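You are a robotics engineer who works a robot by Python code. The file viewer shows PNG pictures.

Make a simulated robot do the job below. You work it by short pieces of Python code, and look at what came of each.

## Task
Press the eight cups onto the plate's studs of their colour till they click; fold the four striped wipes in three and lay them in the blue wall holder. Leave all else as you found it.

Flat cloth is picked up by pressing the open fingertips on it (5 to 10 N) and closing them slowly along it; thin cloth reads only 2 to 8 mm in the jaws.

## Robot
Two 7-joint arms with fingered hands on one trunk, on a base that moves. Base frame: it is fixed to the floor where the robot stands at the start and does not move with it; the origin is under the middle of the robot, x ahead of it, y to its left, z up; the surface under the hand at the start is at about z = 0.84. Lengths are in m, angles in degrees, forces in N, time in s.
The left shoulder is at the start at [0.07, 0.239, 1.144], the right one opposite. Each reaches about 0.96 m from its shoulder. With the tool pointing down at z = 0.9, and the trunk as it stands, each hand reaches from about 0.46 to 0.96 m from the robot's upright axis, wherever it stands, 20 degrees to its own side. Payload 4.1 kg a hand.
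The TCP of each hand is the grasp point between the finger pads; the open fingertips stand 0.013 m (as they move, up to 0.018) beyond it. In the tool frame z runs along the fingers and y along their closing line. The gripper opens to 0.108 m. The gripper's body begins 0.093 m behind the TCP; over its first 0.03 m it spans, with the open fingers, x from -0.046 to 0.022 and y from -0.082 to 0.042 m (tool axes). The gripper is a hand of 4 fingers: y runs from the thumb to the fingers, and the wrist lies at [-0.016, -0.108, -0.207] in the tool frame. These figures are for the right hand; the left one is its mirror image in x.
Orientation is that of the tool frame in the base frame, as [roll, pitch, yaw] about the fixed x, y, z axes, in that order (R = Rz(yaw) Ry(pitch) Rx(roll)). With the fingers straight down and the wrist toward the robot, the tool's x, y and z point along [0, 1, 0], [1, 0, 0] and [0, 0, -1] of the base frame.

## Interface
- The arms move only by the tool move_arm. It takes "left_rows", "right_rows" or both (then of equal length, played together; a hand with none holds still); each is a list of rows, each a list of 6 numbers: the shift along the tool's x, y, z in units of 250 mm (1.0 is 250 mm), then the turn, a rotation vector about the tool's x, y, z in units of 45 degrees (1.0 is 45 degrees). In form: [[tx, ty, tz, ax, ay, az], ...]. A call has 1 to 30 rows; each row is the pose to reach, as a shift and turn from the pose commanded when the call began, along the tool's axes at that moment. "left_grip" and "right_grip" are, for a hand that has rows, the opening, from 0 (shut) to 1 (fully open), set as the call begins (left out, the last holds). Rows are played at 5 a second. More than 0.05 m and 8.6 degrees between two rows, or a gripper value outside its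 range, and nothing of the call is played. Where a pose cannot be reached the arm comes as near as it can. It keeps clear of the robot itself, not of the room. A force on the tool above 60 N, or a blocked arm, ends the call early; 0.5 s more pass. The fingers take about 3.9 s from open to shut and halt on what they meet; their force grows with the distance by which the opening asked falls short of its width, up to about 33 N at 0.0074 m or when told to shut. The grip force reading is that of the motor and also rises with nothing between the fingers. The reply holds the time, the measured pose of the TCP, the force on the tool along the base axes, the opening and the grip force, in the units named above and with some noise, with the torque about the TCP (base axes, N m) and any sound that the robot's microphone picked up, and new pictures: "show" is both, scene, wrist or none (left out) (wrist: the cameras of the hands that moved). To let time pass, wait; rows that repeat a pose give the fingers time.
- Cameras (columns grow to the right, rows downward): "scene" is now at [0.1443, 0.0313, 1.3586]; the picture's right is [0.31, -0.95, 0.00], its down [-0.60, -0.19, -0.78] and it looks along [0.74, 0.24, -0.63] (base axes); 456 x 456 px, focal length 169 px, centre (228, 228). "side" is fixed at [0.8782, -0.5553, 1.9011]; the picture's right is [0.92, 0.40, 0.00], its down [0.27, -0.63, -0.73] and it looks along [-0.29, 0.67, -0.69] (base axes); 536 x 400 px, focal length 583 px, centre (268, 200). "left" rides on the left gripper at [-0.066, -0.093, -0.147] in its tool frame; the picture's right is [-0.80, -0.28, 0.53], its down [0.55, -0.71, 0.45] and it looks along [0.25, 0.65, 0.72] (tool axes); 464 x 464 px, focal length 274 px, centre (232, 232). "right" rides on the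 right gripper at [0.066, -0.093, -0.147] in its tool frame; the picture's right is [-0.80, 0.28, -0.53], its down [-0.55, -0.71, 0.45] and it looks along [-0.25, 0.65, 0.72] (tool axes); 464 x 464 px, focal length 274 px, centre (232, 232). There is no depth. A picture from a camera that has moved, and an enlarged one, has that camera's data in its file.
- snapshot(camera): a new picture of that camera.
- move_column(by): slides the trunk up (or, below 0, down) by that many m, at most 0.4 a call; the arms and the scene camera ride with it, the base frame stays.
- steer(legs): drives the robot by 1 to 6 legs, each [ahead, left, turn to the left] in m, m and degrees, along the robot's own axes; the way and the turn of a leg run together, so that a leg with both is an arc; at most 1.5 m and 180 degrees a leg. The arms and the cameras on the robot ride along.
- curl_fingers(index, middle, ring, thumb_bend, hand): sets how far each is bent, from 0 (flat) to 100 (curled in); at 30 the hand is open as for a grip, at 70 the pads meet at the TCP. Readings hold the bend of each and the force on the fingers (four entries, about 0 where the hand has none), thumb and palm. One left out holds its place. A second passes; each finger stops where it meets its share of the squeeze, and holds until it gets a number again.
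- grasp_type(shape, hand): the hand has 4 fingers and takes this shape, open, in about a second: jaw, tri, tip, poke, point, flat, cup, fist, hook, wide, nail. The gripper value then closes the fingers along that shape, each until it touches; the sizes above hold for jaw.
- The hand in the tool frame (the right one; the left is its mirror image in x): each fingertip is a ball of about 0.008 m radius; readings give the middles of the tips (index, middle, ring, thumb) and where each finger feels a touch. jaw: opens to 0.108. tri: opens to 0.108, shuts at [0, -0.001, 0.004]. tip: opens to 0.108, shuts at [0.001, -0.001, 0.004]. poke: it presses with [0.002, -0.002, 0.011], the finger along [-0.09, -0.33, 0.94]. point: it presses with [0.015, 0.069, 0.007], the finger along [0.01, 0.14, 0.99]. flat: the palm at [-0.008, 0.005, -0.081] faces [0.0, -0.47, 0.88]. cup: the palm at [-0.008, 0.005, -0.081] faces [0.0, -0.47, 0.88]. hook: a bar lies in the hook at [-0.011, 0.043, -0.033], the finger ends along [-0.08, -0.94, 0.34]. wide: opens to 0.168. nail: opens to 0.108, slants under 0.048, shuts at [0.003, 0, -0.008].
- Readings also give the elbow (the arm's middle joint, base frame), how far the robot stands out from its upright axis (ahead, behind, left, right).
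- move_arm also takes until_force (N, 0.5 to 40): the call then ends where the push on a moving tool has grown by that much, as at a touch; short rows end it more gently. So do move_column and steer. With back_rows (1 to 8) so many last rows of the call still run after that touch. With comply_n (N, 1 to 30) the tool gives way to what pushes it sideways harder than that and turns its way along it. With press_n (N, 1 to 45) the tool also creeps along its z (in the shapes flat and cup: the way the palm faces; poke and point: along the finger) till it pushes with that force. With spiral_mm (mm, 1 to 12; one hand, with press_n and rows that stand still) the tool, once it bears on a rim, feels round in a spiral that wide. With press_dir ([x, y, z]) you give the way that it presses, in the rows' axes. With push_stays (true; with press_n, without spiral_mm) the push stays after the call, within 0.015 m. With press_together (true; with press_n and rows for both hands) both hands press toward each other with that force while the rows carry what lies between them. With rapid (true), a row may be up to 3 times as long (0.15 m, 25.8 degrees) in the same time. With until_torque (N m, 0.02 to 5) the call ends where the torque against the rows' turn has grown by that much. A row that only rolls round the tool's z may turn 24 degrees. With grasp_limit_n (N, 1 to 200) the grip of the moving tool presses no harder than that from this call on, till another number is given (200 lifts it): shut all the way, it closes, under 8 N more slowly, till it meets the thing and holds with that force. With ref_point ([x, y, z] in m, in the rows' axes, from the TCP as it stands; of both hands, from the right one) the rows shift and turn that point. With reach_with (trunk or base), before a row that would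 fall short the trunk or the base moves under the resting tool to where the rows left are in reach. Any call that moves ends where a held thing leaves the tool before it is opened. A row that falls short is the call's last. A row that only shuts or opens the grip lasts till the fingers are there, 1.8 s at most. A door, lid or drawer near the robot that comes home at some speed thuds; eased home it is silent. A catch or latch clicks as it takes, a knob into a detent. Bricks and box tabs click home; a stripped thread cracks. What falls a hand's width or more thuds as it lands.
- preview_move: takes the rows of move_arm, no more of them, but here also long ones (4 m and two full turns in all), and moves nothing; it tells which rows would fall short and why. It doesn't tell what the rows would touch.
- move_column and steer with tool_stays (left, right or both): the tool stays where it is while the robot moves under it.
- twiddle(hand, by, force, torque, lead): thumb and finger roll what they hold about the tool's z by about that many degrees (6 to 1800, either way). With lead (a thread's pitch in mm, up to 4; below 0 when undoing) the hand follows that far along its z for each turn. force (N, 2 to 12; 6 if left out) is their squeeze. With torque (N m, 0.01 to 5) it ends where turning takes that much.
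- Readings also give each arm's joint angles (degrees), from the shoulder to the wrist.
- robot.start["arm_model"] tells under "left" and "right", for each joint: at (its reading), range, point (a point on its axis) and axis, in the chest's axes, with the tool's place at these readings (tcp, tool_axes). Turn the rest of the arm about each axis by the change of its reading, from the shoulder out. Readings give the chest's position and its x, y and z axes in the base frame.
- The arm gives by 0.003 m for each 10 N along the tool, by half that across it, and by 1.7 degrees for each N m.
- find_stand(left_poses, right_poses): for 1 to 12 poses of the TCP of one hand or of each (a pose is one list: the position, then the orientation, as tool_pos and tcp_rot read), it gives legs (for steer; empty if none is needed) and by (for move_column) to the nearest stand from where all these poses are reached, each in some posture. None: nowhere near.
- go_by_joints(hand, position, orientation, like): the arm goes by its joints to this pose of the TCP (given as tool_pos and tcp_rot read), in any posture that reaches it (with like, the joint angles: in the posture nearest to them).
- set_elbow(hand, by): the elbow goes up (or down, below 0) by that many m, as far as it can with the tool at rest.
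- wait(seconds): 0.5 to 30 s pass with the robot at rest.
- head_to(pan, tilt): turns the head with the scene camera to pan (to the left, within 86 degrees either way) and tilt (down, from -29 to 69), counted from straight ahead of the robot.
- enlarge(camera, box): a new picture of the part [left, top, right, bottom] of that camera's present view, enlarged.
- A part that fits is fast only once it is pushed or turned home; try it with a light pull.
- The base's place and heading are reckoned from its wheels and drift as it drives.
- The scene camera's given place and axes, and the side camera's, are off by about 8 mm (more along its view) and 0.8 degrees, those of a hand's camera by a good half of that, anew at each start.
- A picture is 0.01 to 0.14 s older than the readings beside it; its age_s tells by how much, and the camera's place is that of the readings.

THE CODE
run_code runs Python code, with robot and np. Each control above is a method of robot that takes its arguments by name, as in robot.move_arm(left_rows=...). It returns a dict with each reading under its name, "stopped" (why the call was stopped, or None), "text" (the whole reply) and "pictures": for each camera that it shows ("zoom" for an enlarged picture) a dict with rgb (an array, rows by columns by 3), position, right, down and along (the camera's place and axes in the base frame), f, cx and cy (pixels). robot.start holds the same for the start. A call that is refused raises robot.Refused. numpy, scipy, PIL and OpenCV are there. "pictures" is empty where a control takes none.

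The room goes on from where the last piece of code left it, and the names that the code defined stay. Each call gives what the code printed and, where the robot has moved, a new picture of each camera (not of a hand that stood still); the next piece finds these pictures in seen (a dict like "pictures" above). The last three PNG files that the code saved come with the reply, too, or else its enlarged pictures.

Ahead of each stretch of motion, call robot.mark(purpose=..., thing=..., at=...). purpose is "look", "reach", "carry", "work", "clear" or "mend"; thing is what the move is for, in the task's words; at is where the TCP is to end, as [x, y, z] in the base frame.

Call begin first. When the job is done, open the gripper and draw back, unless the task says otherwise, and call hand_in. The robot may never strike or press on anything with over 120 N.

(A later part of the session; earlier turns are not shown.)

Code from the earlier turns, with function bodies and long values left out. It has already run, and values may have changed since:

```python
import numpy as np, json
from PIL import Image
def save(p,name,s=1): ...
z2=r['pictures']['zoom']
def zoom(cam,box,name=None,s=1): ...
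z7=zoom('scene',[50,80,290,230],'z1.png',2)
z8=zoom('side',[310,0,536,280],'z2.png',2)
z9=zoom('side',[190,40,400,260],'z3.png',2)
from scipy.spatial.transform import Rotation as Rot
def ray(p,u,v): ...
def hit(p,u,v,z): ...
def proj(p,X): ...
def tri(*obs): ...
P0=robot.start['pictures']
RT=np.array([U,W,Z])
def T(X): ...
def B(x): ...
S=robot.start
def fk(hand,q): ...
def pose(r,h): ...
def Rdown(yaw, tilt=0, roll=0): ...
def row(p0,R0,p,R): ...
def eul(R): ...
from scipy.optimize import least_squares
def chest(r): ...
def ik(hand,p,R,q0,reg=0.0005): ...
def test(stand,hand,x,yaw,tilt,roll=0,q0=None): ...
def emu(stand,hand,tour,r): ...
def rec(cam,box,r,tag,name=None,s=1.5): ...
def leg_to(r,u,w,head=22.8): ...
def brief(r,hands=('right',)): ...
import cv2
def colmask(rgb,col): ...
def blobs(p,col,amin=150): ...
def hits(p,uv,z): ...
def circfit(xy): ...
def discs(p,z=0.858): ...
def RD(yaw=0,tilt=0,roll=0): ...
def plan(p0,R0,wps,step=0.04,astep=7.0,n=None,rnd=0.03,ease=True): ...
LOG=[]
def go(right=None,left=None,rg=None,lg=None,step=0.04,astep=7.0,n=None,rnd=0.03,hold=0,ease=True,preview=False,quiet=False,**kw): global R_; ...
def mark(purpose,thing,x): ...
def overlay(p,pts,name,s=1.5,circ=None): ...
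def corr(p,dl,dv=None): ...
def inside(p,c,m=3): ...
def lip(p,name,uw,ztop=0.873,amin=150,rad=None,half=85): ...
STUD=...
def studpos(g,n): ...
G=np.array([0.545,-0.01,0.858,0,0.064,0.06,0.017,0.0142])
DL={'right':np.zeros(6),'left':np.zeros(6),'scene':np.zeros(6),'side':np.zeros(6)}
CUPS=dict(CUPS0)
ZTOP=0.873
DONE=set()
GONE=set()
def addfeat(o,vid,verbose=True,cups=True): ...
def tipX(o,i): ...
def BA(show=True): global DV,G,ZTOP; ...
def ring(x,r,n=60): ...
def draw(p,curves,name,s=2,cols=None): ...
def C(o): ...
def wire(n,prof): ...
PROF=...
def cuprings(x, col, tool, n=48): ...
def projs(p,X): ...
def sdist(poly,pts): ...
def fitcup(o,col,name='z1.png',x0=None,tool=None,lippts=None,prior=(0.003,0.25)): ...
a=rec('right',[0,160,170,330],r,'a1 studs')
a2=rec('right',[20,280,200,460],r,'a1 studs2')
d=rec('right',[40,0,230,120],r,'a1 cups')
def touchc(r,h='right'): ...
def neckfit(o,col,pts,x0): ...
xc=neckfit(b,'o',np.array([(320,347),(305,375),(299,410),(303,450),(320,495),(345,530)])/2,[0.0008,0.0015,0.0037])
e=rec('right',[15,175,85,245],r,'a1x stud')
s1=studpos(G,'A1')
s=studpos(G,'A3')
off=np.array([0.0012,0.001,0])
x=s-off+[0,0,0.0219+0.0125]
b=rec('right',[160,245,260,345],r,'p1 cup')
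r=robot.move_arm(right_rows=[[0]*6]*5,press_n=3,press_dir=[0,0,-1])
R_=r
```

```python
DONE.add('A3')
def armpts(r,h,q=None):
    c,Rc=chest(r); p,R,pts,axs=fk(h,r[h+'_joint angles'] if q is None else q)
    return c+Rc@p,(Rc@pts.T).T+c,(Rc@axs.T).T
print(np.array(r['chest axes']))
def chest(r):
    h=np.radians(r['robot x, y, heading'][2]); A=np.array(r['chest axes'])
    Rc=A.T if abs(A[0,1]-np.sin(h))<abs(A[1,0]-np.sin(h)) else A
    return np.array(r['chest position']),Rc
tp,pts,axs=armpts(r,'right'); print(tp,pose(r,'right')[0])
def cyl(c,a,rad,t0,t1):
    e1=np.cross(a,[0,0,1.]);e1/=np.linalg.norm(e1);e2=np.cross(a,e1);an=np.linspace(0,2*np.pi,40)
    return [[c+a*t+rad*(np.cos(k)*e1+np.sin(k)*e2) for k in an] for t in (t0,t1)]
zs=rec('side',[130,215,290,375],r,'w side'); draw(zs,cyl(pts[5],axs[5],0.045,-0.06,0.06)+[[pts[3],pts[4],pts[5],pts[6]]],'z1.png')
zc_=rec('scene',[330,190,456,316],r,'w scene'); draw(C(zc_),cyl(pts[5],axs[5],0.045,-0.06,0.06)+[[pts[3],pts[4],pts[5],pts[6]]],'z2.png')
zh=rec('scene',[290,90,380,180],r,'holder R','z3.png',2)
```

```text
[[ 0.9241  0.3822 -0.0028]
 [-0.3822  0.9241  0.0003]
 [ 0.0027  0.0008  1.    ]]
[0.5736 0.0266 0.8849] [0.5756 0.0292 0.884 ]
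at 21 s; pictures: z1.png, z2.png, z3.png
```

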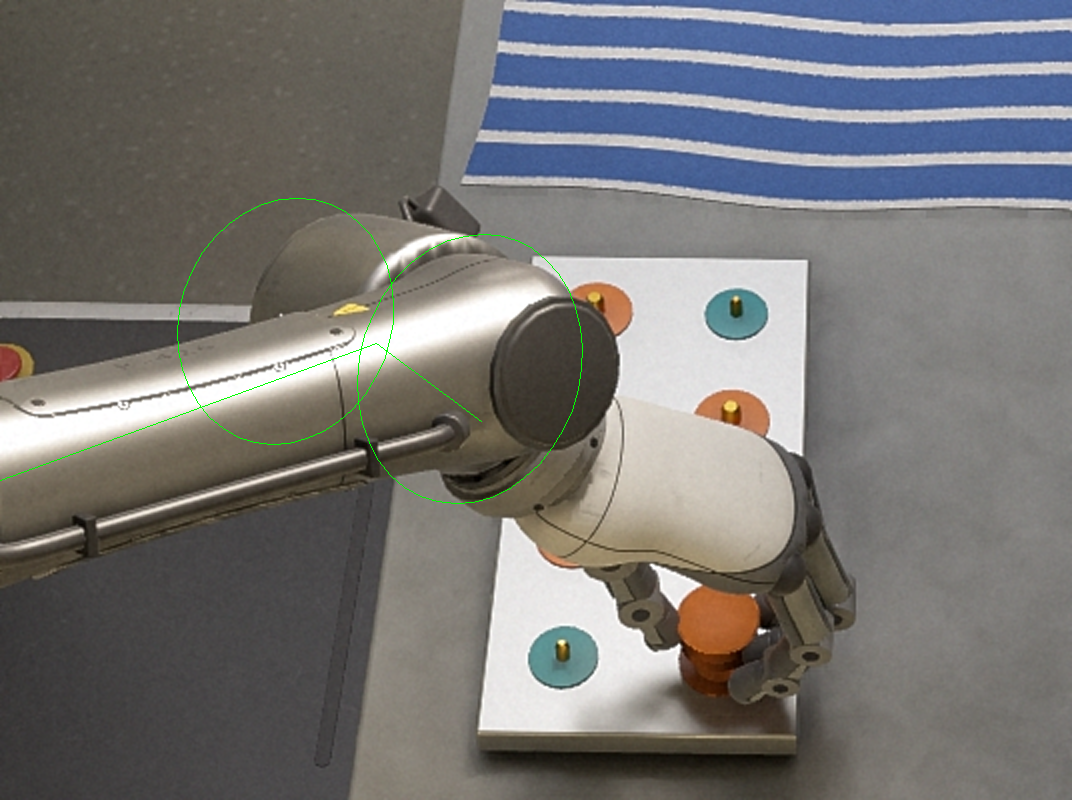

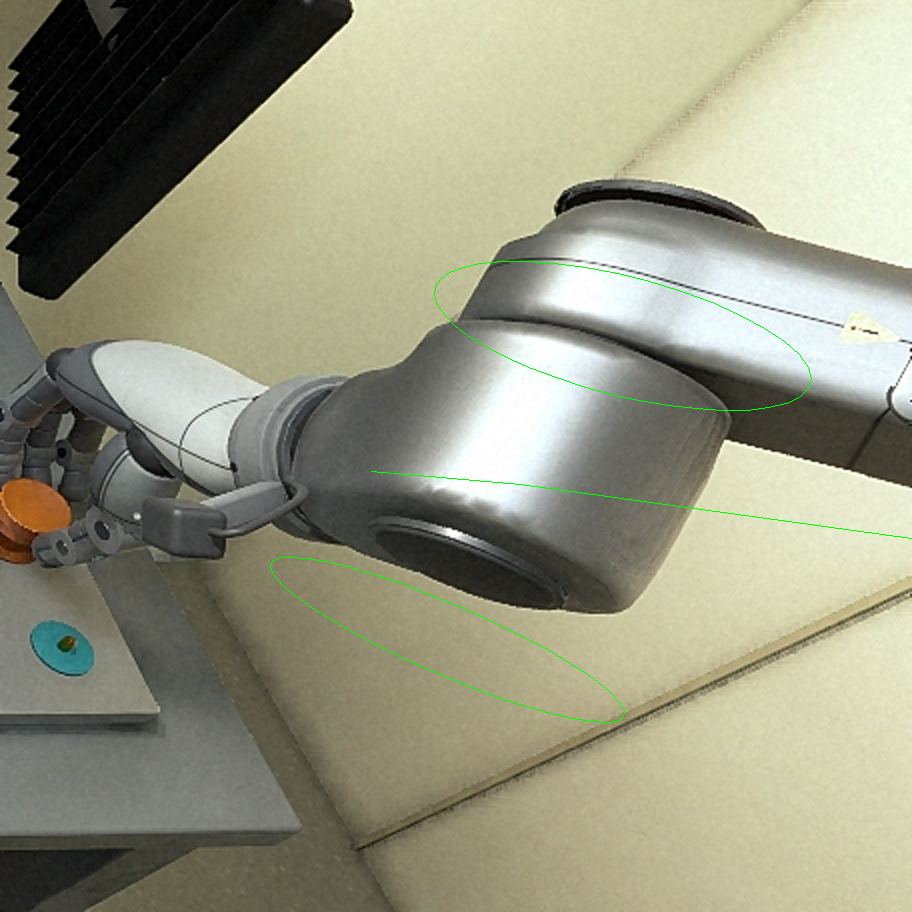

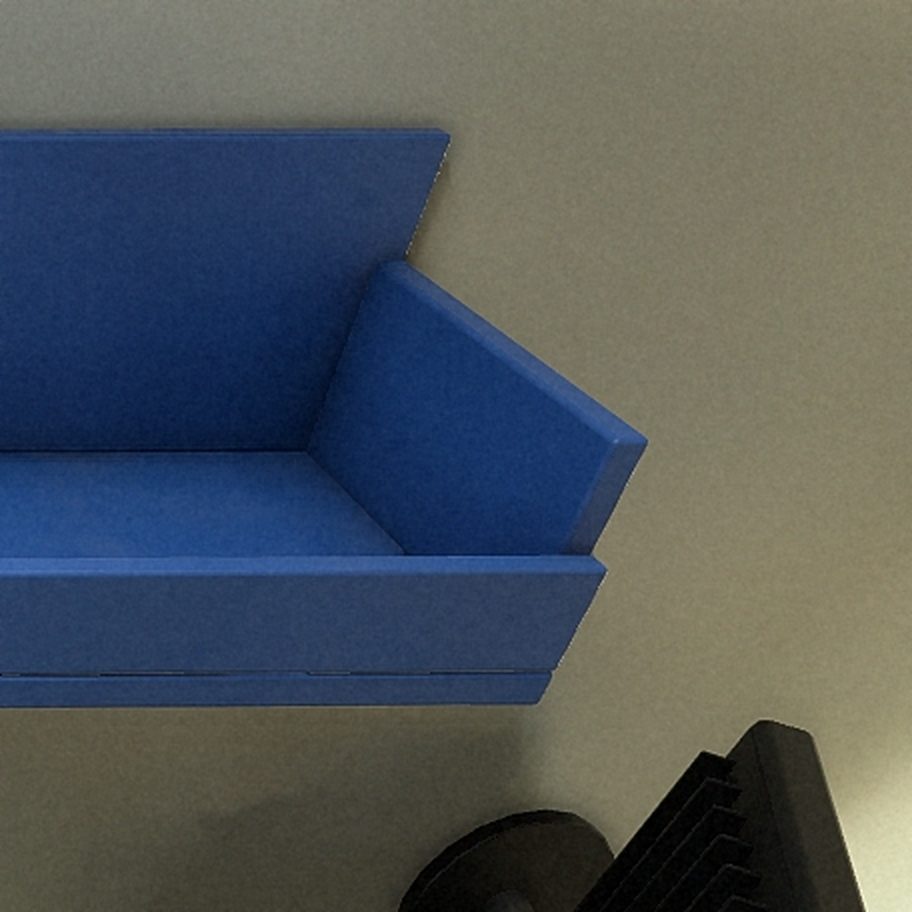

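```python
cs=lambda o:corr(o,DL['scene'])
for nm,a_,b_,c_ in [('front bottom',(537,704),(795,470),(646,722)),('lip top',(607,572),(798,421),(657,670)),('side top',(648,441),(800,378),(681,628)),('back top',(451,134),(763,303),(1055,577))]:
    X,e=tri((cs(zh),a_[0]/2,a_[1]/2),(cs(z7),b_[0]/2,b_[1]/2),(z8,c_[0]/2,c_[1]/2)); X2,e2=tri((cs(zh),a_[0]/2,a_[1]/2),(cs(z7),b_[0]/2,b_[1]/2))
    print(nm,T(X),e,T(X2),e2)
print(T(tri((cs(zh),307/2,451/2),(cs(z7),751/2,411/2))[0]))
def armspheres(r,h,q=None):
    tp,pts,axs=armpts(r,h,q); sg=1
    a=axs[5]*sg; w=pts[5]
    sp=[(w+a*0.005,0.052),(w-a*0.03,0.05),(w-a*0.065,0.048)]
    for t in np.linspace(0.15,1,6): sp.append(((w-a*0.065)*(1-t)+(pts[4]-a*0.02)*t,0.048))
    sp+= [(pts[3],0.07),((pts[3]+pts[4])/2,0.06)]
    return sp
def circles(p,sp,name):
    im=cv2.resize(np.asarray(p['rgb']).astype(np.uint8),None,fx=2,fy=2).copy()
    for X,rr in sp:
        d=X-p['position']; n=d/np.linalg.norm(d); e1=np.cross(n,[0,0,1.]);e1/=np.linalg.norm(e1);e2=np.cross(n,e1)
        pts=np.array([proj(p,X+rr*(np.cos(k)*e1+np.sin(k)*e2))*2 for k in np.linspace(0,6.3,40)]).astype(np.int32); cv2.polylines(im,[pts],False,(0,255,0),1)
    Image.fromarray(im).save(name)
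circles(robot.snapshot(camera='side')['pictures']['side'],armspheres(r,'right')+armspheres(r,'left'),'z1.png')
circles(C(zc_),armspheres(r,'right'),'z2.png')
circles(P0['side'],armspheres(S,'right')+armspheres(S,'left'),'z3.png')
```

```text
front bottom [ 0.7872 -0.2017  1.1614] [0.0013, 0.0019, 0.0014] [ 0.7927 -0.2049  1.1586] [0.0009, 0.0009]
lip top [ 0.7873 -0.2008  1.2061] [0.0007, 0.0004, 0.0008] [ 0.7872 -0.2011  1.2058] [0.0004, 0.0004]
side top [ 0.7966 -0.2003  1.2411] [0.0013, 0.0009, 0.0006] [ 0.802  -0.2026  1.2399] [0.0001, 0.0001]
back top [ 0.9903 -0.2007  1.2812] [0.0003, 0.0005, 0.0008] [ 0.9902 -0.2009  1.2809] [0.0002, 0.0002]
[ 1.0009 -0.1976  1.1675]
at 21 s; pictures: z1.png, z2.png, z3.png
```

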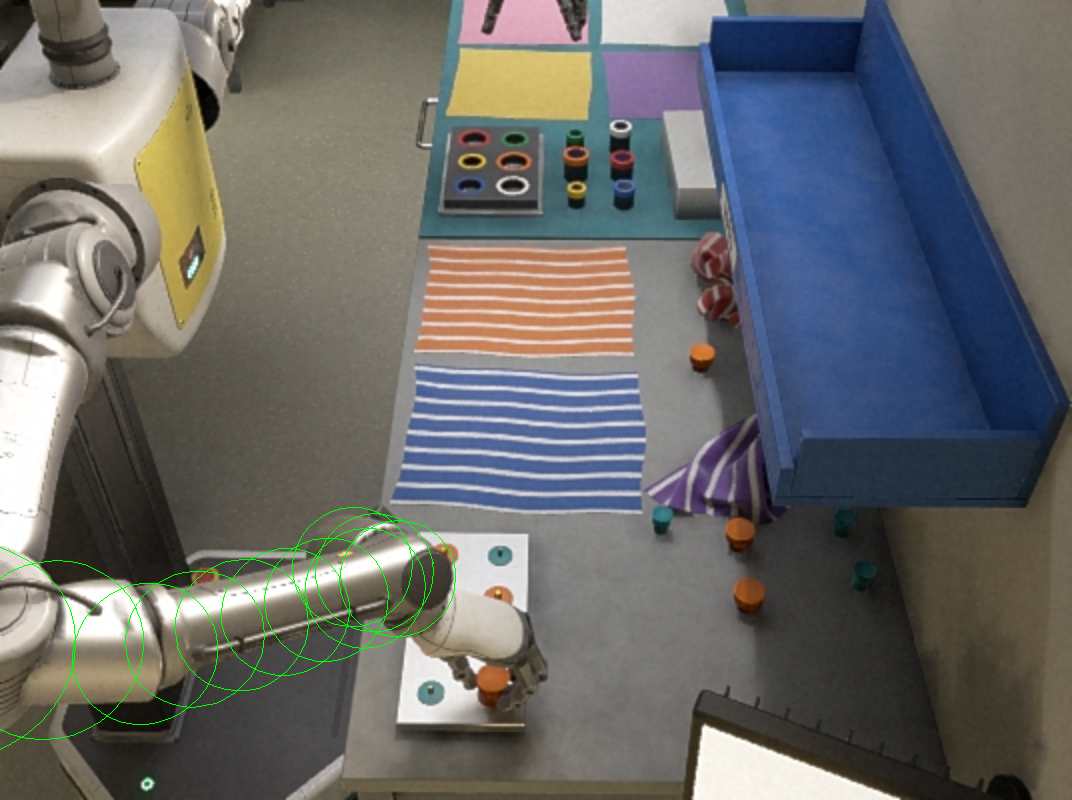

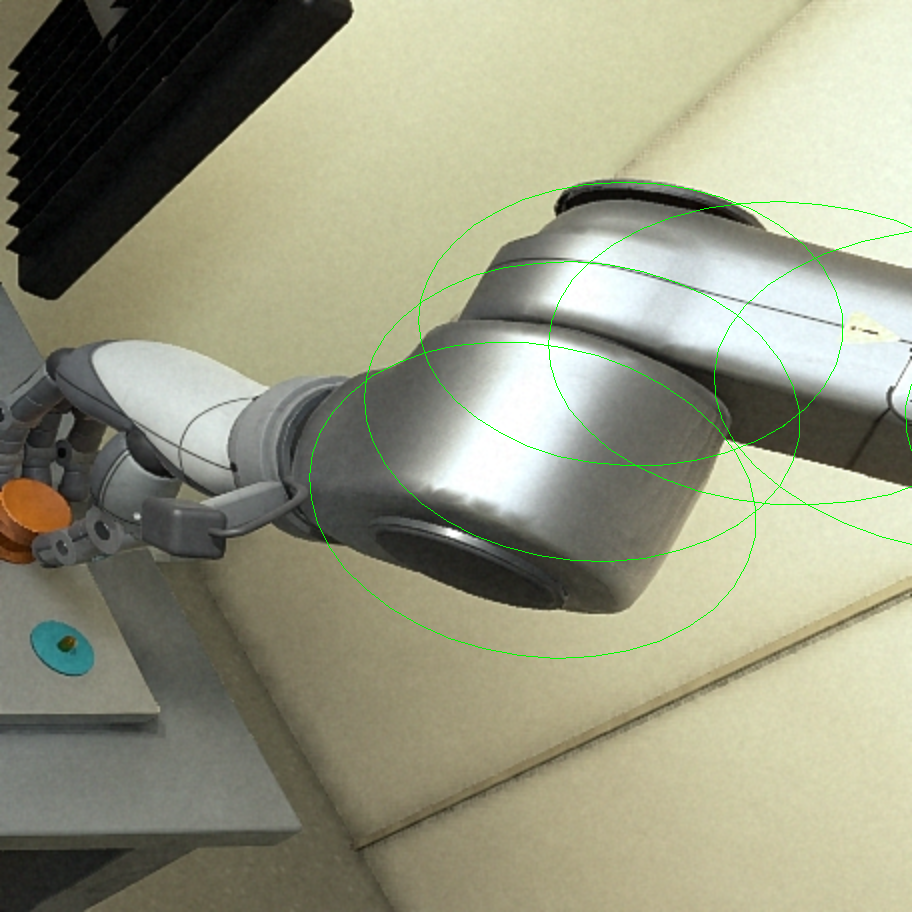

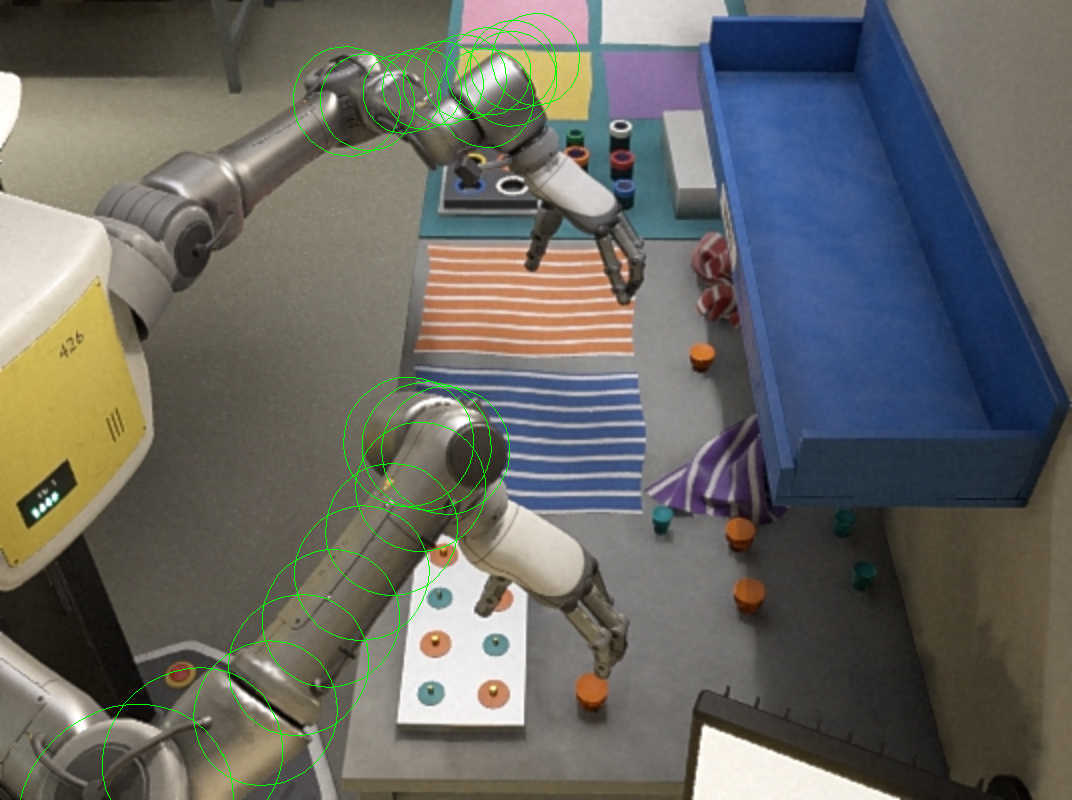

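```python
zs2=rec('side',[195,260,285,370],r,'side plate')
# side camera fit on stud discs, cups and holder corners
obs=[]
for col,x,rad,e,c in discs(zs2,G[2]):
    for n in STUD:
        if STUD[n][2]==col and np.linalg.norm(studpos(G,n)[:2]-x[:2])<0.02 and abs(rad-(0.017 if col=='o' else 0.0142))<0.001 and e<0.0004:
            obs.append((zs2,B(studpos(G,n)),proj(zs2,B(x)))); print(n,x-studpos(G,n))
for n,uv in [('o2',(373,200)),('o3',(364.5,141.5)),('t1',(289,126)),('t2',(482,180)),('t3',(464,129))]: obs.append((z2,B([*CUPS[n],ZTOP]),np.array(uv)))
obs.append((z9,B([*CUPS['o4'],ZTOP]),np.array([370,246.5])))
obs.append((z8,B([0.7872,-0.2011,1.2058]),np.array([657,670])/2)); obs.append((z8,B([0.9902,-0.2009,1.2809]),np.array([1055,577])/2))
def res(dl): return np.concatenate([(proj(corr(o,dl),X)-uv)*1.2/o['f']/0.0015 for o,X,uv in obs]+[dl[:3]/0.008,dl[3:]/0.014])
s_=least_squares(res,np.zeros(6),x_scale=0.001); DL['side']=s_.x; print(s_.x,s_.fun.round(1))
p,R=pose(r,'right')
def onplane(pic,u,v,p0,n):
    o,d=ray(pic,u,v); return o+d*((p0-o)@n)/(d@n)
for nm,uv,xx in [('DIP',(781,688),-0.035),('PIP',(810,655),-0.036),('MCP',(790,575),-0.034),('PIP2',(838,612),-0.02),('th',(641,614),-0.012),('tip',(745,685),-0.0266)]:
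    print(nm,R.T@(onplane(C(zs),uv[0]/2,uv[1]/2,p+R[:,0]*xx,R[:,0])-p))
print(r['right_fingertips'])
sc=rec('scene',[220,175,300,255],r,'wall')
print('wall foot',T(hit(C(sc),100,183/1.5,0.8432)),T(hit(C(sc),440,181/1.5,0.8432)))
```

```text
A1 [0.0022 0.0025 0.    ]
B0 [0.0023 0.0028 0.    ]
[ 0.0071  0.0032 -0.0003  0.0014 -0.0078 -0.0033] [-0.1  0.3  0.1  0.3 -0.4 -0.6 -0.2 -0.5  0.1  0.1 -0.2 -0.6 -0.1 -0.4  0.1  1.  -0.1 -0.   0.6  0.5  0.9  0.4 -0.   0.1 -0.6 -0.2]
DIP [-0.035   0.0278 -0.0132]
PIP [-0.036   0.0393 -0.0385]
MCP [-0.034   0.032  -0.0893]
PIP2 [-0.02    0.0498 -0.0439]
th [-0.012  -0.028  -0.0278]
tip [-0.0266  0.0131 -0.0013]
[[0.01, 0.0207, 0.0035], [-0.0111, 0.0193, 0.0052], [-0.0266, 0.015, 0.0], [-0.0015, -0.0188, 0.0032]]
wall foot [0.9908 0.1484 0.8432] [ 0.9902 -0.1935  0.8432]
at 21 s; pictures: 076_zoom.png, 077_zoom.png
```

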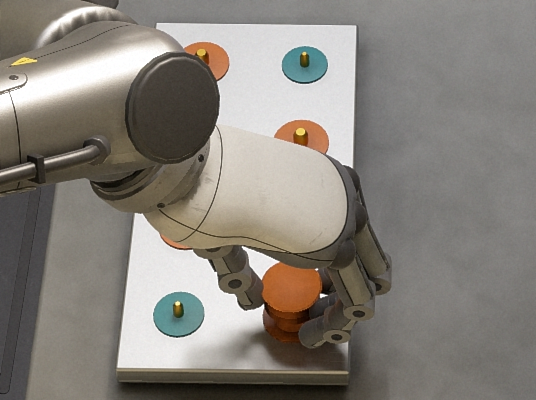

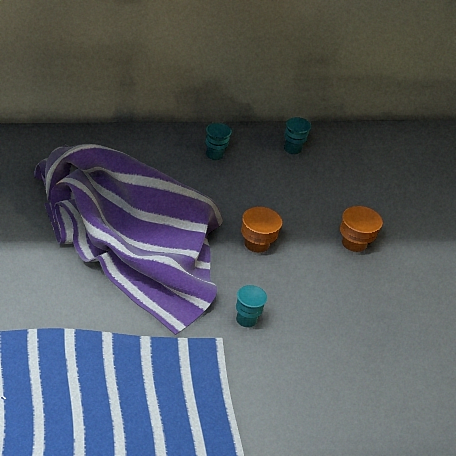

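```python
def armspheres(r,h,q=None):
    tp,pts,axs=armpts(r,h,q); sg=1 if h=='right' else -1
    a=axs[5]*sg; w=pts[5]
    sp=[(w+a*0.005,0.052),(w-a*0.03,0.05),(w-a*0.065,0.048)]
    for t in np.linspace(0.15,1,6): sp.append(((w-a*0.065)*(1-t)+(pts[4]-a*0.02)*t,0.048))
    sp+= [(pts[3],0.07),((pts[3]+pts[4])/2,0.06)]
    return sp
def handspheres(h,p,R,op):
    yf=op/2+0.008; m=np.array([1 if h=='right' else -1,1,1])
    L=[((-0.016,-0.075,-0.163),0.04),((-0.014,-0.04,-0.125),0.038),((-0.012,0,-0.1),0.035),((0.066,-0.093,-0.15),0.026),((0.025,-0.09,-0.165),0.02),((-0.005,-0.035,-0.075),0.022),((-0.003,-yf-0.009,-0.028),0.011),((-0.002,-yf,0.003),0.008)]
    for x in (0.01,-0.01,-0.028):
        k=0.013*max(0,1-(yf-0.02)/0.055)
        L+=[((x,yf,0.004 if x>-0.02 else 0),0.008),((x,yf+k,-0.013),0.009),((x,yf*0.45+0.04-(0.004 if x<-0.02 else 0),-0.042),0.0105),((x,0.032,-0.089),0.014)]
    return [(p+R@(np.array(c)*m),rr) for c,rr in L]
BOX={'holder floor':([0.787,-0.201,1.159],[1.0,0.56,1.171]),'holder lip':([0.787,-0.201,1.16],[0.796,0.56,1.207]),'holder R':([0.787,-0.201,1.16],[1.0,-0.191,1.242]),'holder L':([0.787,0.54,1.16],[1.0,0.56,1.242]),'holder back':([0.988,-0.201,1.16],[1.0,0.56,1.282]),
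 'wall':([0.995,-2,0],[2,2,3]),'lamp':([0.71,-0.46,0.8],[1.0,-0.285,1.12]),'table':([0.40,-0.282,0.80],[1.0,1.6,0.843]),'box':([0.79,0.655,0.84],[0.96,0.90,0.93]),'tools':([0.42,0.66,0.84],[0.73,0.91,0.895])}
def clear(sp,skip=()):
    best=(9,None)
    for X,rr in sp:
        x=T(X)
        for n,(lo,hi) in BOX.items():
            if n in skip: continue
            d=np.linalg.norm(np.maximum(np.maximum(np.array(lo)-x,x-np.array(hi)),0))-rr
            if d<best[0]: best=(round(float(d),4),n)
    return best
def check(h,wps,op,r=None,rnd=0.03,start=None):
    r=r or R_; p0,R0=start[:2] if start else pose(r,h); c,Rc=chest(r); q=np.array(r[h+'_joint angles']) if not start else start[2]
    ba=(9,None);bh=(9,None);em=0
    for p,R in plan(p0,R0,wps,0.03,6,None,rnd,False):
        q,e,ea=ik(h,Rc.T@(p-c),Rc.T@R,q); em=max(em,e)
        ba=min(ba,clear(armspheres(r,h,q))+(list(T(p).round(3)),)); bh=min(bh,clear(handspheres(h,p,R,op),('table',))+(list(T(p).round(3)),))
    print(h,'arm',ba,'hand',bh,'ikerr',round(em,4),'q',q.round()); return (p,R,q)
def go(right=None,left=None,rg=None,lg=None,step=0.04,astep=7.0,n=None,rnd=0.03,hold=0,pre=0,ease=True,preview=False,quiet=False,**kw):
    global R_
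    hs={h:w for h,w in(('right',right),('left',left)) if w is not None}
    st={h:pose(R_,h) for h in hs}
    N=n or max(len(plan(*st[h],hs[h],step,astep,None,rnd,ease)) for h in hs)
    args={}
    for h in hs:
        ps=plan(*st[h],hs[h],step,astep,N,rnd,ease); ps=[st[h]]*pre+ps+[ps[-1]]*hold
        args[h+'_rows']=[[float(v) for v in row(*st[h],p,R)] for p,R in ps]
    if preview: return robot.preview_move(**args)['text'].split('\n')[0]
    if rg is not None: args['right_grip']=float(rg)
    if lg is not None: args['left_grip']=float(lg)
    R_=robot.move_arm(**args,**kw); LOG.append(R_)
    if not quiet: brief(R_,tuple(hs))
    return R_
def brief(r,hands=('right',)):
    s=f"t={r['time_s']} stopped={r['stopped']}"
    for h in hands:
        p,R=pose(r,h); Rt=RT@R
        s+=f"\n {h}: T={T(p)} y={Rt[:,1].round(3)} z={Rt[:,2].round(3)} F={T(r[h+'_ft_force']).round(1)} open={r[h+'_opening']} gf={r[h+'_grip_force']} ff={r[h+'_finger forces']} q={np.round(r[h+'_joint angles'])}"
    for k in r:
        if k not in S and 'joints allow' not in k and not(k.startswith('left_') and 'left' not in hands) and not(k.startswith('right_') and 'right' not in hands): s+=f"\n  [{k}]: {r[k]}"
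    print(s)
p=T(pose(R_,'right')[0]); x=np.array([CUPS['o2'][0]-0.001,CUPS['o2'][1]-0.0005,0.8655])
wp=[(B(p+[0,0,0.04]),RD(0)),(B(x+[-0.01,0,0.05]),RD(0,2)),(B(x+[0,0,0.03]),RD(0,2)),(B(x),RD(0,2))]
check('right',wp,0.05); print(go(right=wp,preview=True))
```

```text
right arm (0.0213, 'holder floor', [np.float64(0.815), np.float64(-0.069), np.float64(0.894)]) hand (0.0696, 'holder floor', [np.float64(0.798), np.float64(-0.073), np.float64(0.914)]) ikerr 0.0 q [  49.   51.  -47.   77. -133.   55. -144.]
every row is in reach
at 21 s; pictures: scene, side
```

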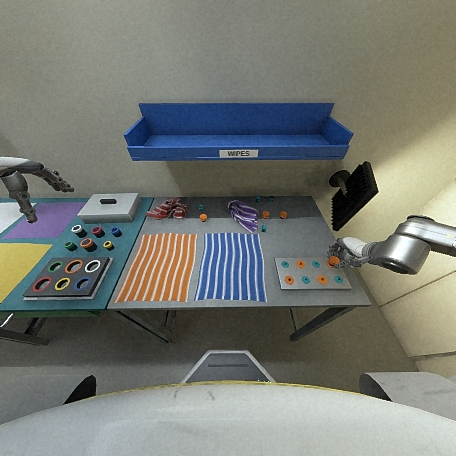

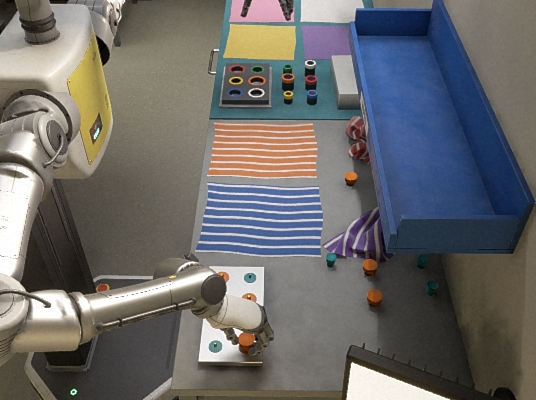

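```python
def plan(p0,R0,wps,step=0.04,astep=7.0,n=None,rnd=0.03,ease=True):
    P=[np.array(p0,float)]+[np.array(w[0],float) for w in wps]
    V=[np.zeros(3)]+[Rot.from_matrix(R0.T@w[1]).as_rotvec() for w in wps]
    K=[1]+[(step/w[2] if len(w)>2 else 1) for w in wps]   # time per length on the segment leading to each point
    X=np.c_[np.array(P)/step,np.array(V)/np.radians(astep)]
    L=lambda d:np.maximum(np.linalg.norm(d[...,:3],axis=-1),np.linalg.norm(d[...,3:],axis=-1))
    pts=[X[0]];ks=[]
    for i in range(1,len(X)-1):
        a,b,c=X[i-1],X[i],X[i+1]
        fa=min(0.5,rnd/step/max(L(b-a),1e-6)); fc=min(0.5,rnd/step/max(L(c-b),1e-6))
        A=b+(a-b)*fa; C_=b+(c-b)*fc
        for t in np.linspace(0,1,9): pts.append((1-t)**2*A+2*t*(1-t)*b+t*t*C_); ks.append(K[i]*(1-t)+K[i+1]*t)
    pts.append(X[-1]); ks.append(K[-1]); pts=np.array(pts)
    d=np.diff(pts,axis=0); ln=np.maximum(np.linalg.norm(d[:,:3],axis=1)*np.array(ks),np.linalg.norm(d[:,3:],axis=1))
    s=np.r_[0,np.cumsum(ln+1e-9)]
    N=n or max(1,int(np.ceil(s[-1]+(1.4 if ease and s[-1]>0.3 else 0))))
    wgt=np.ones(N)
    if ease and N>=3: wgt[0]=0.55; wgt[-1]=0.35
    if ease and N>=5: wgt[-2]=0.75
    ss=np.cumsum(wgt)/wgt.sum()*s[-1]
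    Y=np.array([np.interp(ss,s,pts[:,k]) for k in range(6)]).T
    return [(y[:3]*step,R0@Rot.from_rotvec(y[3:]*np.radians(astep)).as_matrix()) for y in Y]
ZB=0.8618   # level between the ridges of a standing cup
OPEN={'o':0.45,'t':0.33}; SHUT={'o':0.15,'t':0.04}
def reachwp(name,R):
    p0,R0=pose(R_,'right'); p=T(p0)
    x=T(B([*CUPS[name],ZB])-R@np.array([0.0005,0.0012,0.0038]))
    return x,[(B(p+[0,0,0.042]),R0,0.022),(B(x+[-0.015,0,0.048]),R),(B(x+[0,0,0.028]),R,0.02),(B(x),R,0.014)]
def grip(name):
    global R_
    R_=robot.move_arm(right_rows=[[0]*6]*5,right_grip=SHUT[name[0]]); brief(R_); GONE.add(name)
    print('touch centre',touchc(R_) if all(R_['right_touch'][i] is not None for i in (0,1,3)) else None,R_['right_fingertips'])
Rg=RD(0,6); x,wp=reachwp('o2',Rg); check('right',wp,0.05)
mark('clear','orange cup',T(pose(R_,'right')[0]))
r=go(right=[pose(R_,'right')],rg=OPEN['o'],n=1)
mark('reach','orange cup',x)
r=go(right=wp,hold=1,rnd=0.02)
b=rec('right',[170,240,270,340],r,'r2 o2'); draw(C(b),wire('o2',PROF['o']),'z1.png')
print(lip(C(b),'o2',CUPS['o2'],ZTOP)['xy'],CUPS['o2'])
```

```text
right arm (0.0366, 'holder floor', [np.float64(0.813), np.float64(-0.069), np.float64(0.893)]) hand (0.0829, 'holder floor', [np.float64(0.804), np.float64(-0.07), np.float64(0.907)]) ikerr 0.0 q [  47.   51.  -47.   80. -138.   53. -140.]
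t=23.7 stopped=None
 right: T=[ 0.5421 -0.1963  0.8836] y=[ 1.    -0.003 -0.002] z=[-0.002  0.    -1.   ] F=[-0.4  0.7  0.9] open=0.0484 gf=0.0 ff=[0.0, 0.0, 0.0, 0.0, 0.0, 0.1] q=[  18.   92.  -40.  121. -132.   42. -124.]
  [right_mean force]: [-0.74, 0.59, 0.52]
t=26.7 stopped=None
 right: T=[ 0.8153 -0.0678  0.8695] y=[0.994 0.006 0.106] z=[ 0.106 -0.003 -0.994] F=[-1.3  0.1  0.5] open=0.0488 gf=0.2 ff=[0.0, 0.0, 0.1, 0.1, 0.1, 0.0] q=[  48.   52.  -47.   82. -137.   53. -140.]
[ 0.8165 -0.0686  0.8722] [ 0.8168 -0.0687]
at 27 s; pictures: scene, right, side, z1.png
```

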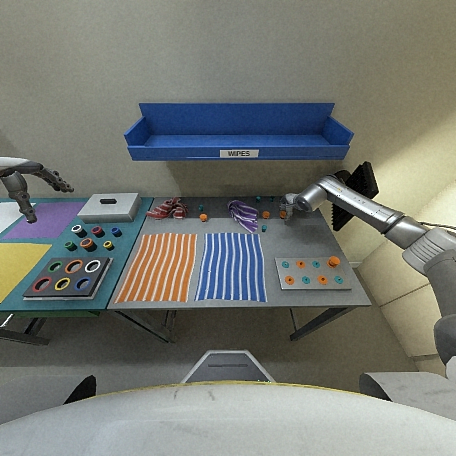

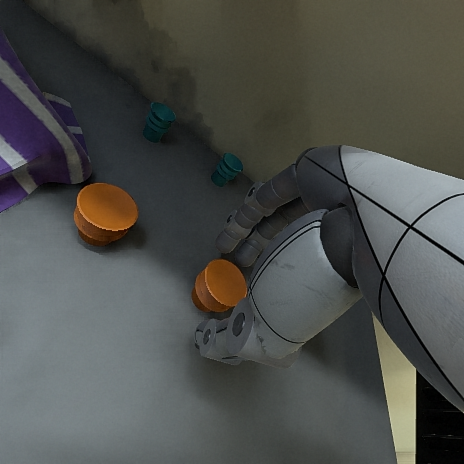

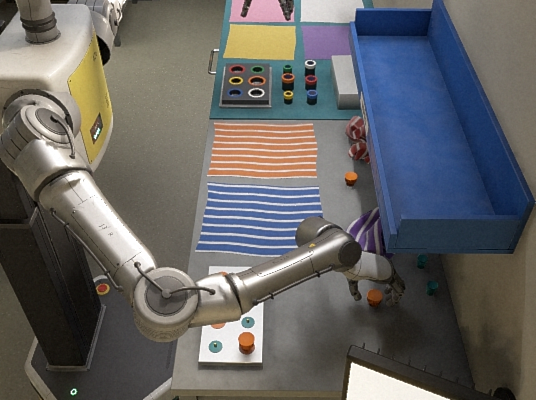

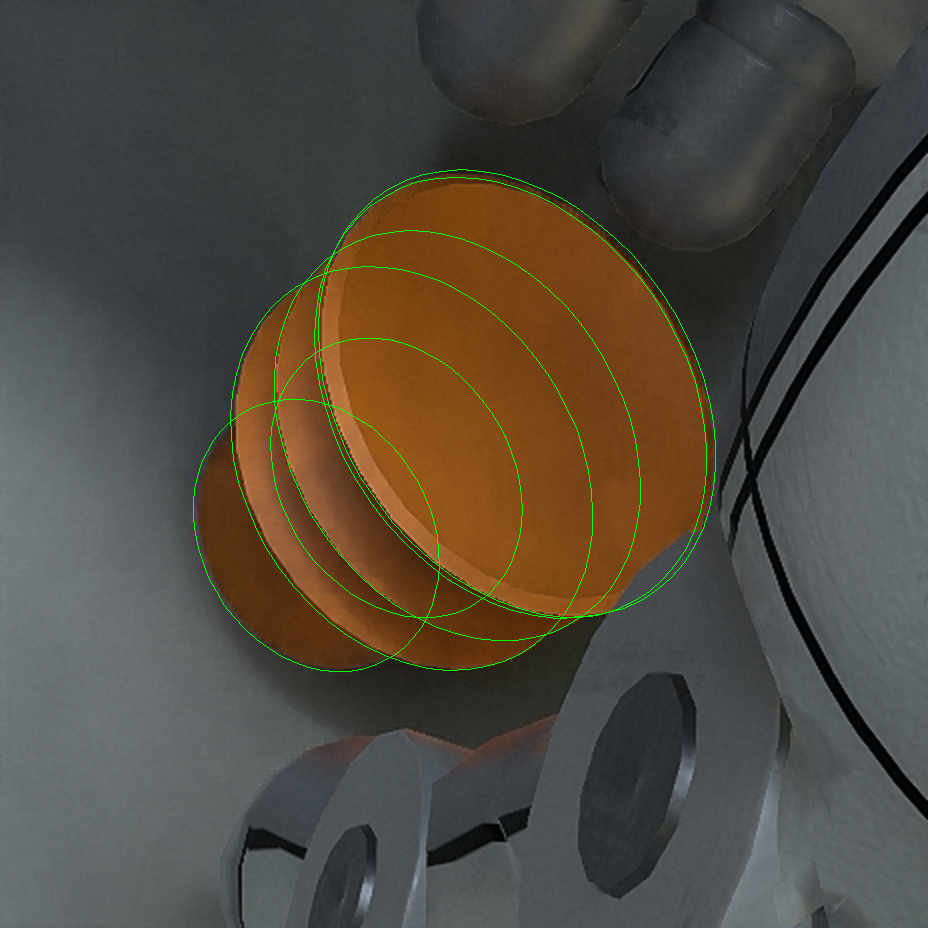

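```python
rs=robot.snapshot(camera='right'); print(rs['text'][:300]); print(r['chest position'],LOG[-2]['chest position'])
a=rec('right',[60,80,260,280],r,'r2 cups'); addfeat(a,'r2'); BA()
r=go(right=[(B(x),Rg)],rg=SHUT['o'],n=1,hold=5); GONE.add('o2')
print(touchc(r),r['right_fingertips'])
b=rec('right',[170,240,270,340],r,'g2 o2'); draw(C(b),wire('o2',PROF['o']),'z1.png')
```

```text
taken
[-0.007, 0.2282, 1.2414] [-0.0081, 0.2271, 1.2414]
r2 cups o3 [0.8163 0.017  0.8722]
r2 cups t2 [ 0.9454 -0.038   0.8722]
r2 cups t3 [0.938  0.0383 0.8722]
rms 0.32834330366614667
right [ 0.0038  0.0005  0.0012 -0.0002  0.01   -0.0063] sd [0.0005 0.0006 0.0015 0.0019 0.0018 0.0021]
scene [-0.0001  0.0009 -0.0035 -0.0021  0.0038  0.0018]
G [ 0.543  -0.0155  0.8601  0.0001  0.0639  0.0599  0.0169  0.0143] sd [0.0009 0.0008 0.0014 0.0024] ztop 0.8717828872452056 0.001369838401002833 {'o': np.float64(0.017021879660905674), 't': np.float64(0.011605423115992811)}
{'o2': array([ 0.8171, -0.0692]), 'o3': array([0.8172, 0.0174]), 'o4': array([0.8001, 0.3245]), 't1': array([0.7289, 0.0393]), 't2': array([ 0.947 , -0.0385]), 't3': array([0.9396, 0.0385]), 't4': array([0.8732, 0.3425])}
t=28.4 stopped=None
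 right: T=[ 0.8154 -0.0683  0.865 ] y=[ 0.994 -0.004  0.106] z=[ 0.106  0.005 -0.994] F=[-0.5  0.5  0.5] open=0.0224 gf=22.4 ff=[10.6, 5.4, 0.1, 0.0, 16.9, 0.0] q=[  47.   52.  -47.   81. -138.   52. -139.]
  [right_mean force]: [-0.64, 0.23, 0.96]
  [right_touch]: [[0.0064, 0.0131, 0.0028], [-0.006, 0.0136, 0.0028], None, [0.0007, -0.0102, 0.001]]
(array([-0.0002,  0.0024,  0.0126]), array([0.0028, 0.0028, 0.001 ])) [[0.0076, 0.0176, 0.0038], [-0.0089, 0.0166, 0.0041], [-0.0273, 0.0136, -0.0003], [0.0007, -0.0156, 0.002]]
at 28 s; pictures: scene, right, side, z1.png
```

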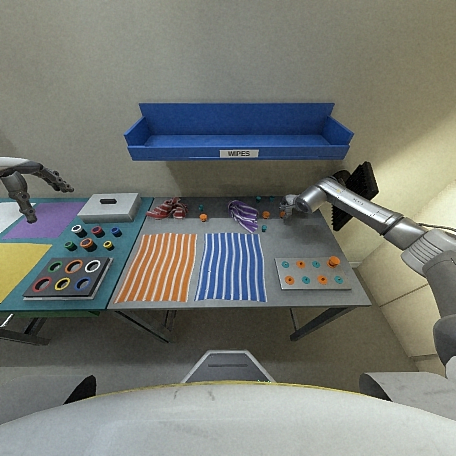

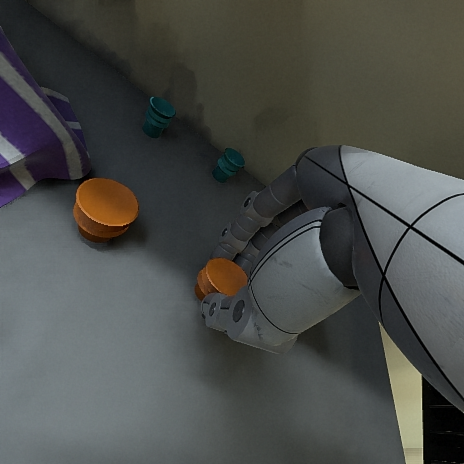

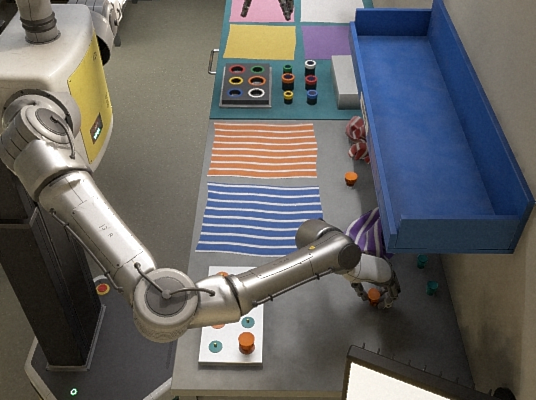

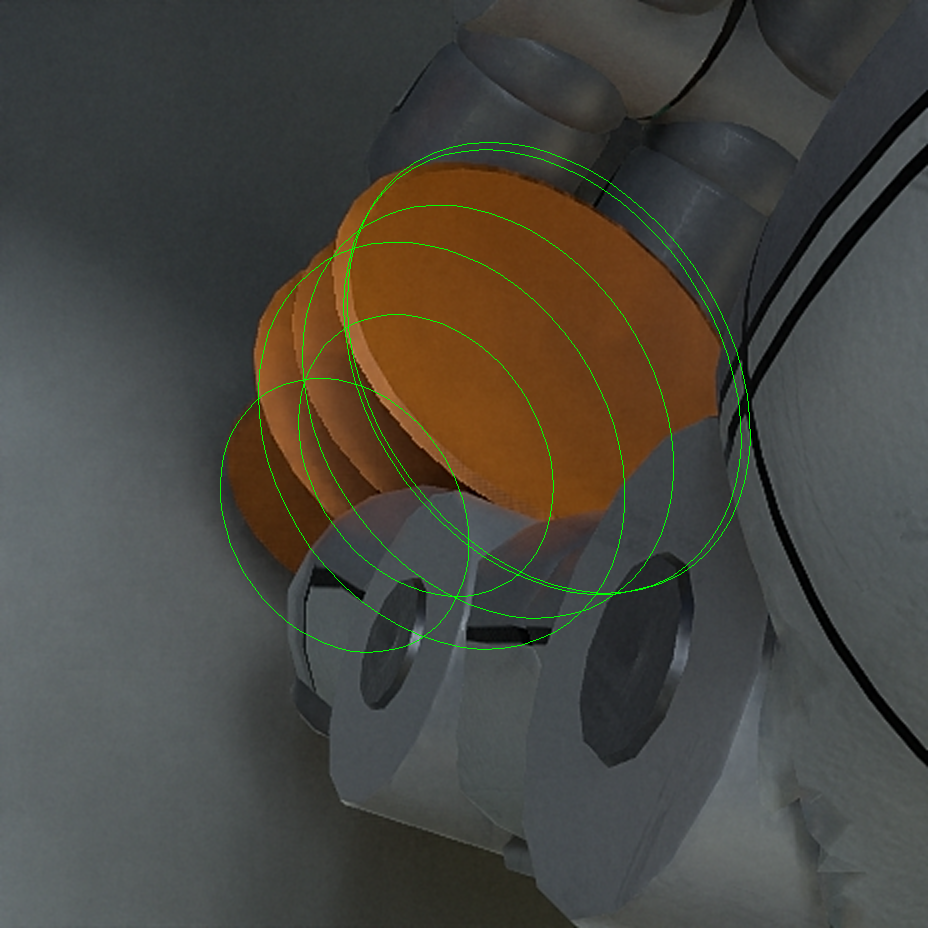

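```python
def Rz(a): return Rot.from_euler('z',a,degrees=True).as_matrix()
def carry(stud,R,cc,back=0.0,gap=0.017,zt=0.924):
    p0,R0=pose(R_,'right'); p=T(p0); s=studpos(G,stud)
    x=T(B(s+[0,0,0.018+gap])-R@np.array(cc))
    a=p+[-0.01-back,0,0.035]; b=x.copy(); b[2]=max(zt,x[2]+0.018)
    m=a+(b-a)*0.3; m[2]=b[2]
    return x,[(B(p+[0,0,0.012]),R0,0.02),(B(a),R0,0.03),(B(m),R0),(B(b),R),(B(x),R,0.015)]
x,wp=carry('B2',Rg,[0.0005,0.0015,0.0038]); check('right',wp,0.025)
mark('carry','orange cup',x)
r=go(right=wp,hold=2,rnd=0.02)
print(touchc(r),r['right_fingertips'])
def seeheld(col,stud,cc=None,name='z1.png'):
    b=rec('right',[160,245,260,345],R_,'held'); s=studpos(G,stud); p,R=b['tool']
    if cc is None: cc=np.r_[touchc(R_)[0][:2],0.0038]
    ax=R.T@np.array([0,0,-1.]); xc=np.r_[cc,ax[0]/ax[2],ax[1]/ax[2]]
    draw(C(b),cuprings(xc,col,b['tool'])+[ring(s,G[6] if col=='o' else G[7])],name,cols=[(0,255,0)]*6+[(255,0,0)]); return b,xc
b,xc=seeheld('o','B2')
```

```text
right arm (0.0416, 'holder floor', [np.float64(0.811), np.float64(-0.068), np.float64(0.886)]) hand (0.0953, 'holder floor', [np.float64(0.79), np.float64(-0.072), np.float64(0.903)]) ikerr 0.0 q [   8.   91.  -32.  141. -152.   55. -105.]
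t=31.9 stopped=None
 right: T=[ 0.4766 -0.1371  0.8996] y=[0.995 0.006 0.099] z=[ 0.099 -0.003 -0.995] F=[-0.2 -0.5  0.5] open=0.0184 gf=11.9 ff=[9.3, 8.0, 0.0, 0.0, 14.6, 0.0] q=[  11.   93.  -36.  142. -152.   54. -103.]
  [right_mean force]: [0.15, -0.46, 0.34]
  [right_touch]: [[0.0079, 0.0143, 0.0035], [-0.0082, 0.014, 0.0053], None, [-0.0009, -0.0152, 0.0029]]
(array([0.0001, 0.0006, 0.0158]), array([0.0035, 0.0053, 0.0029])) [[0.0102, 0.0195, 0.0045], [-0.0106, 0.0177, 0.005], [-0.0272, 0.0109, -0.0001], [-0.0009, -0.0197, 0.0025]]
at 32 s; pictures: scene, right, side, z1.png
```

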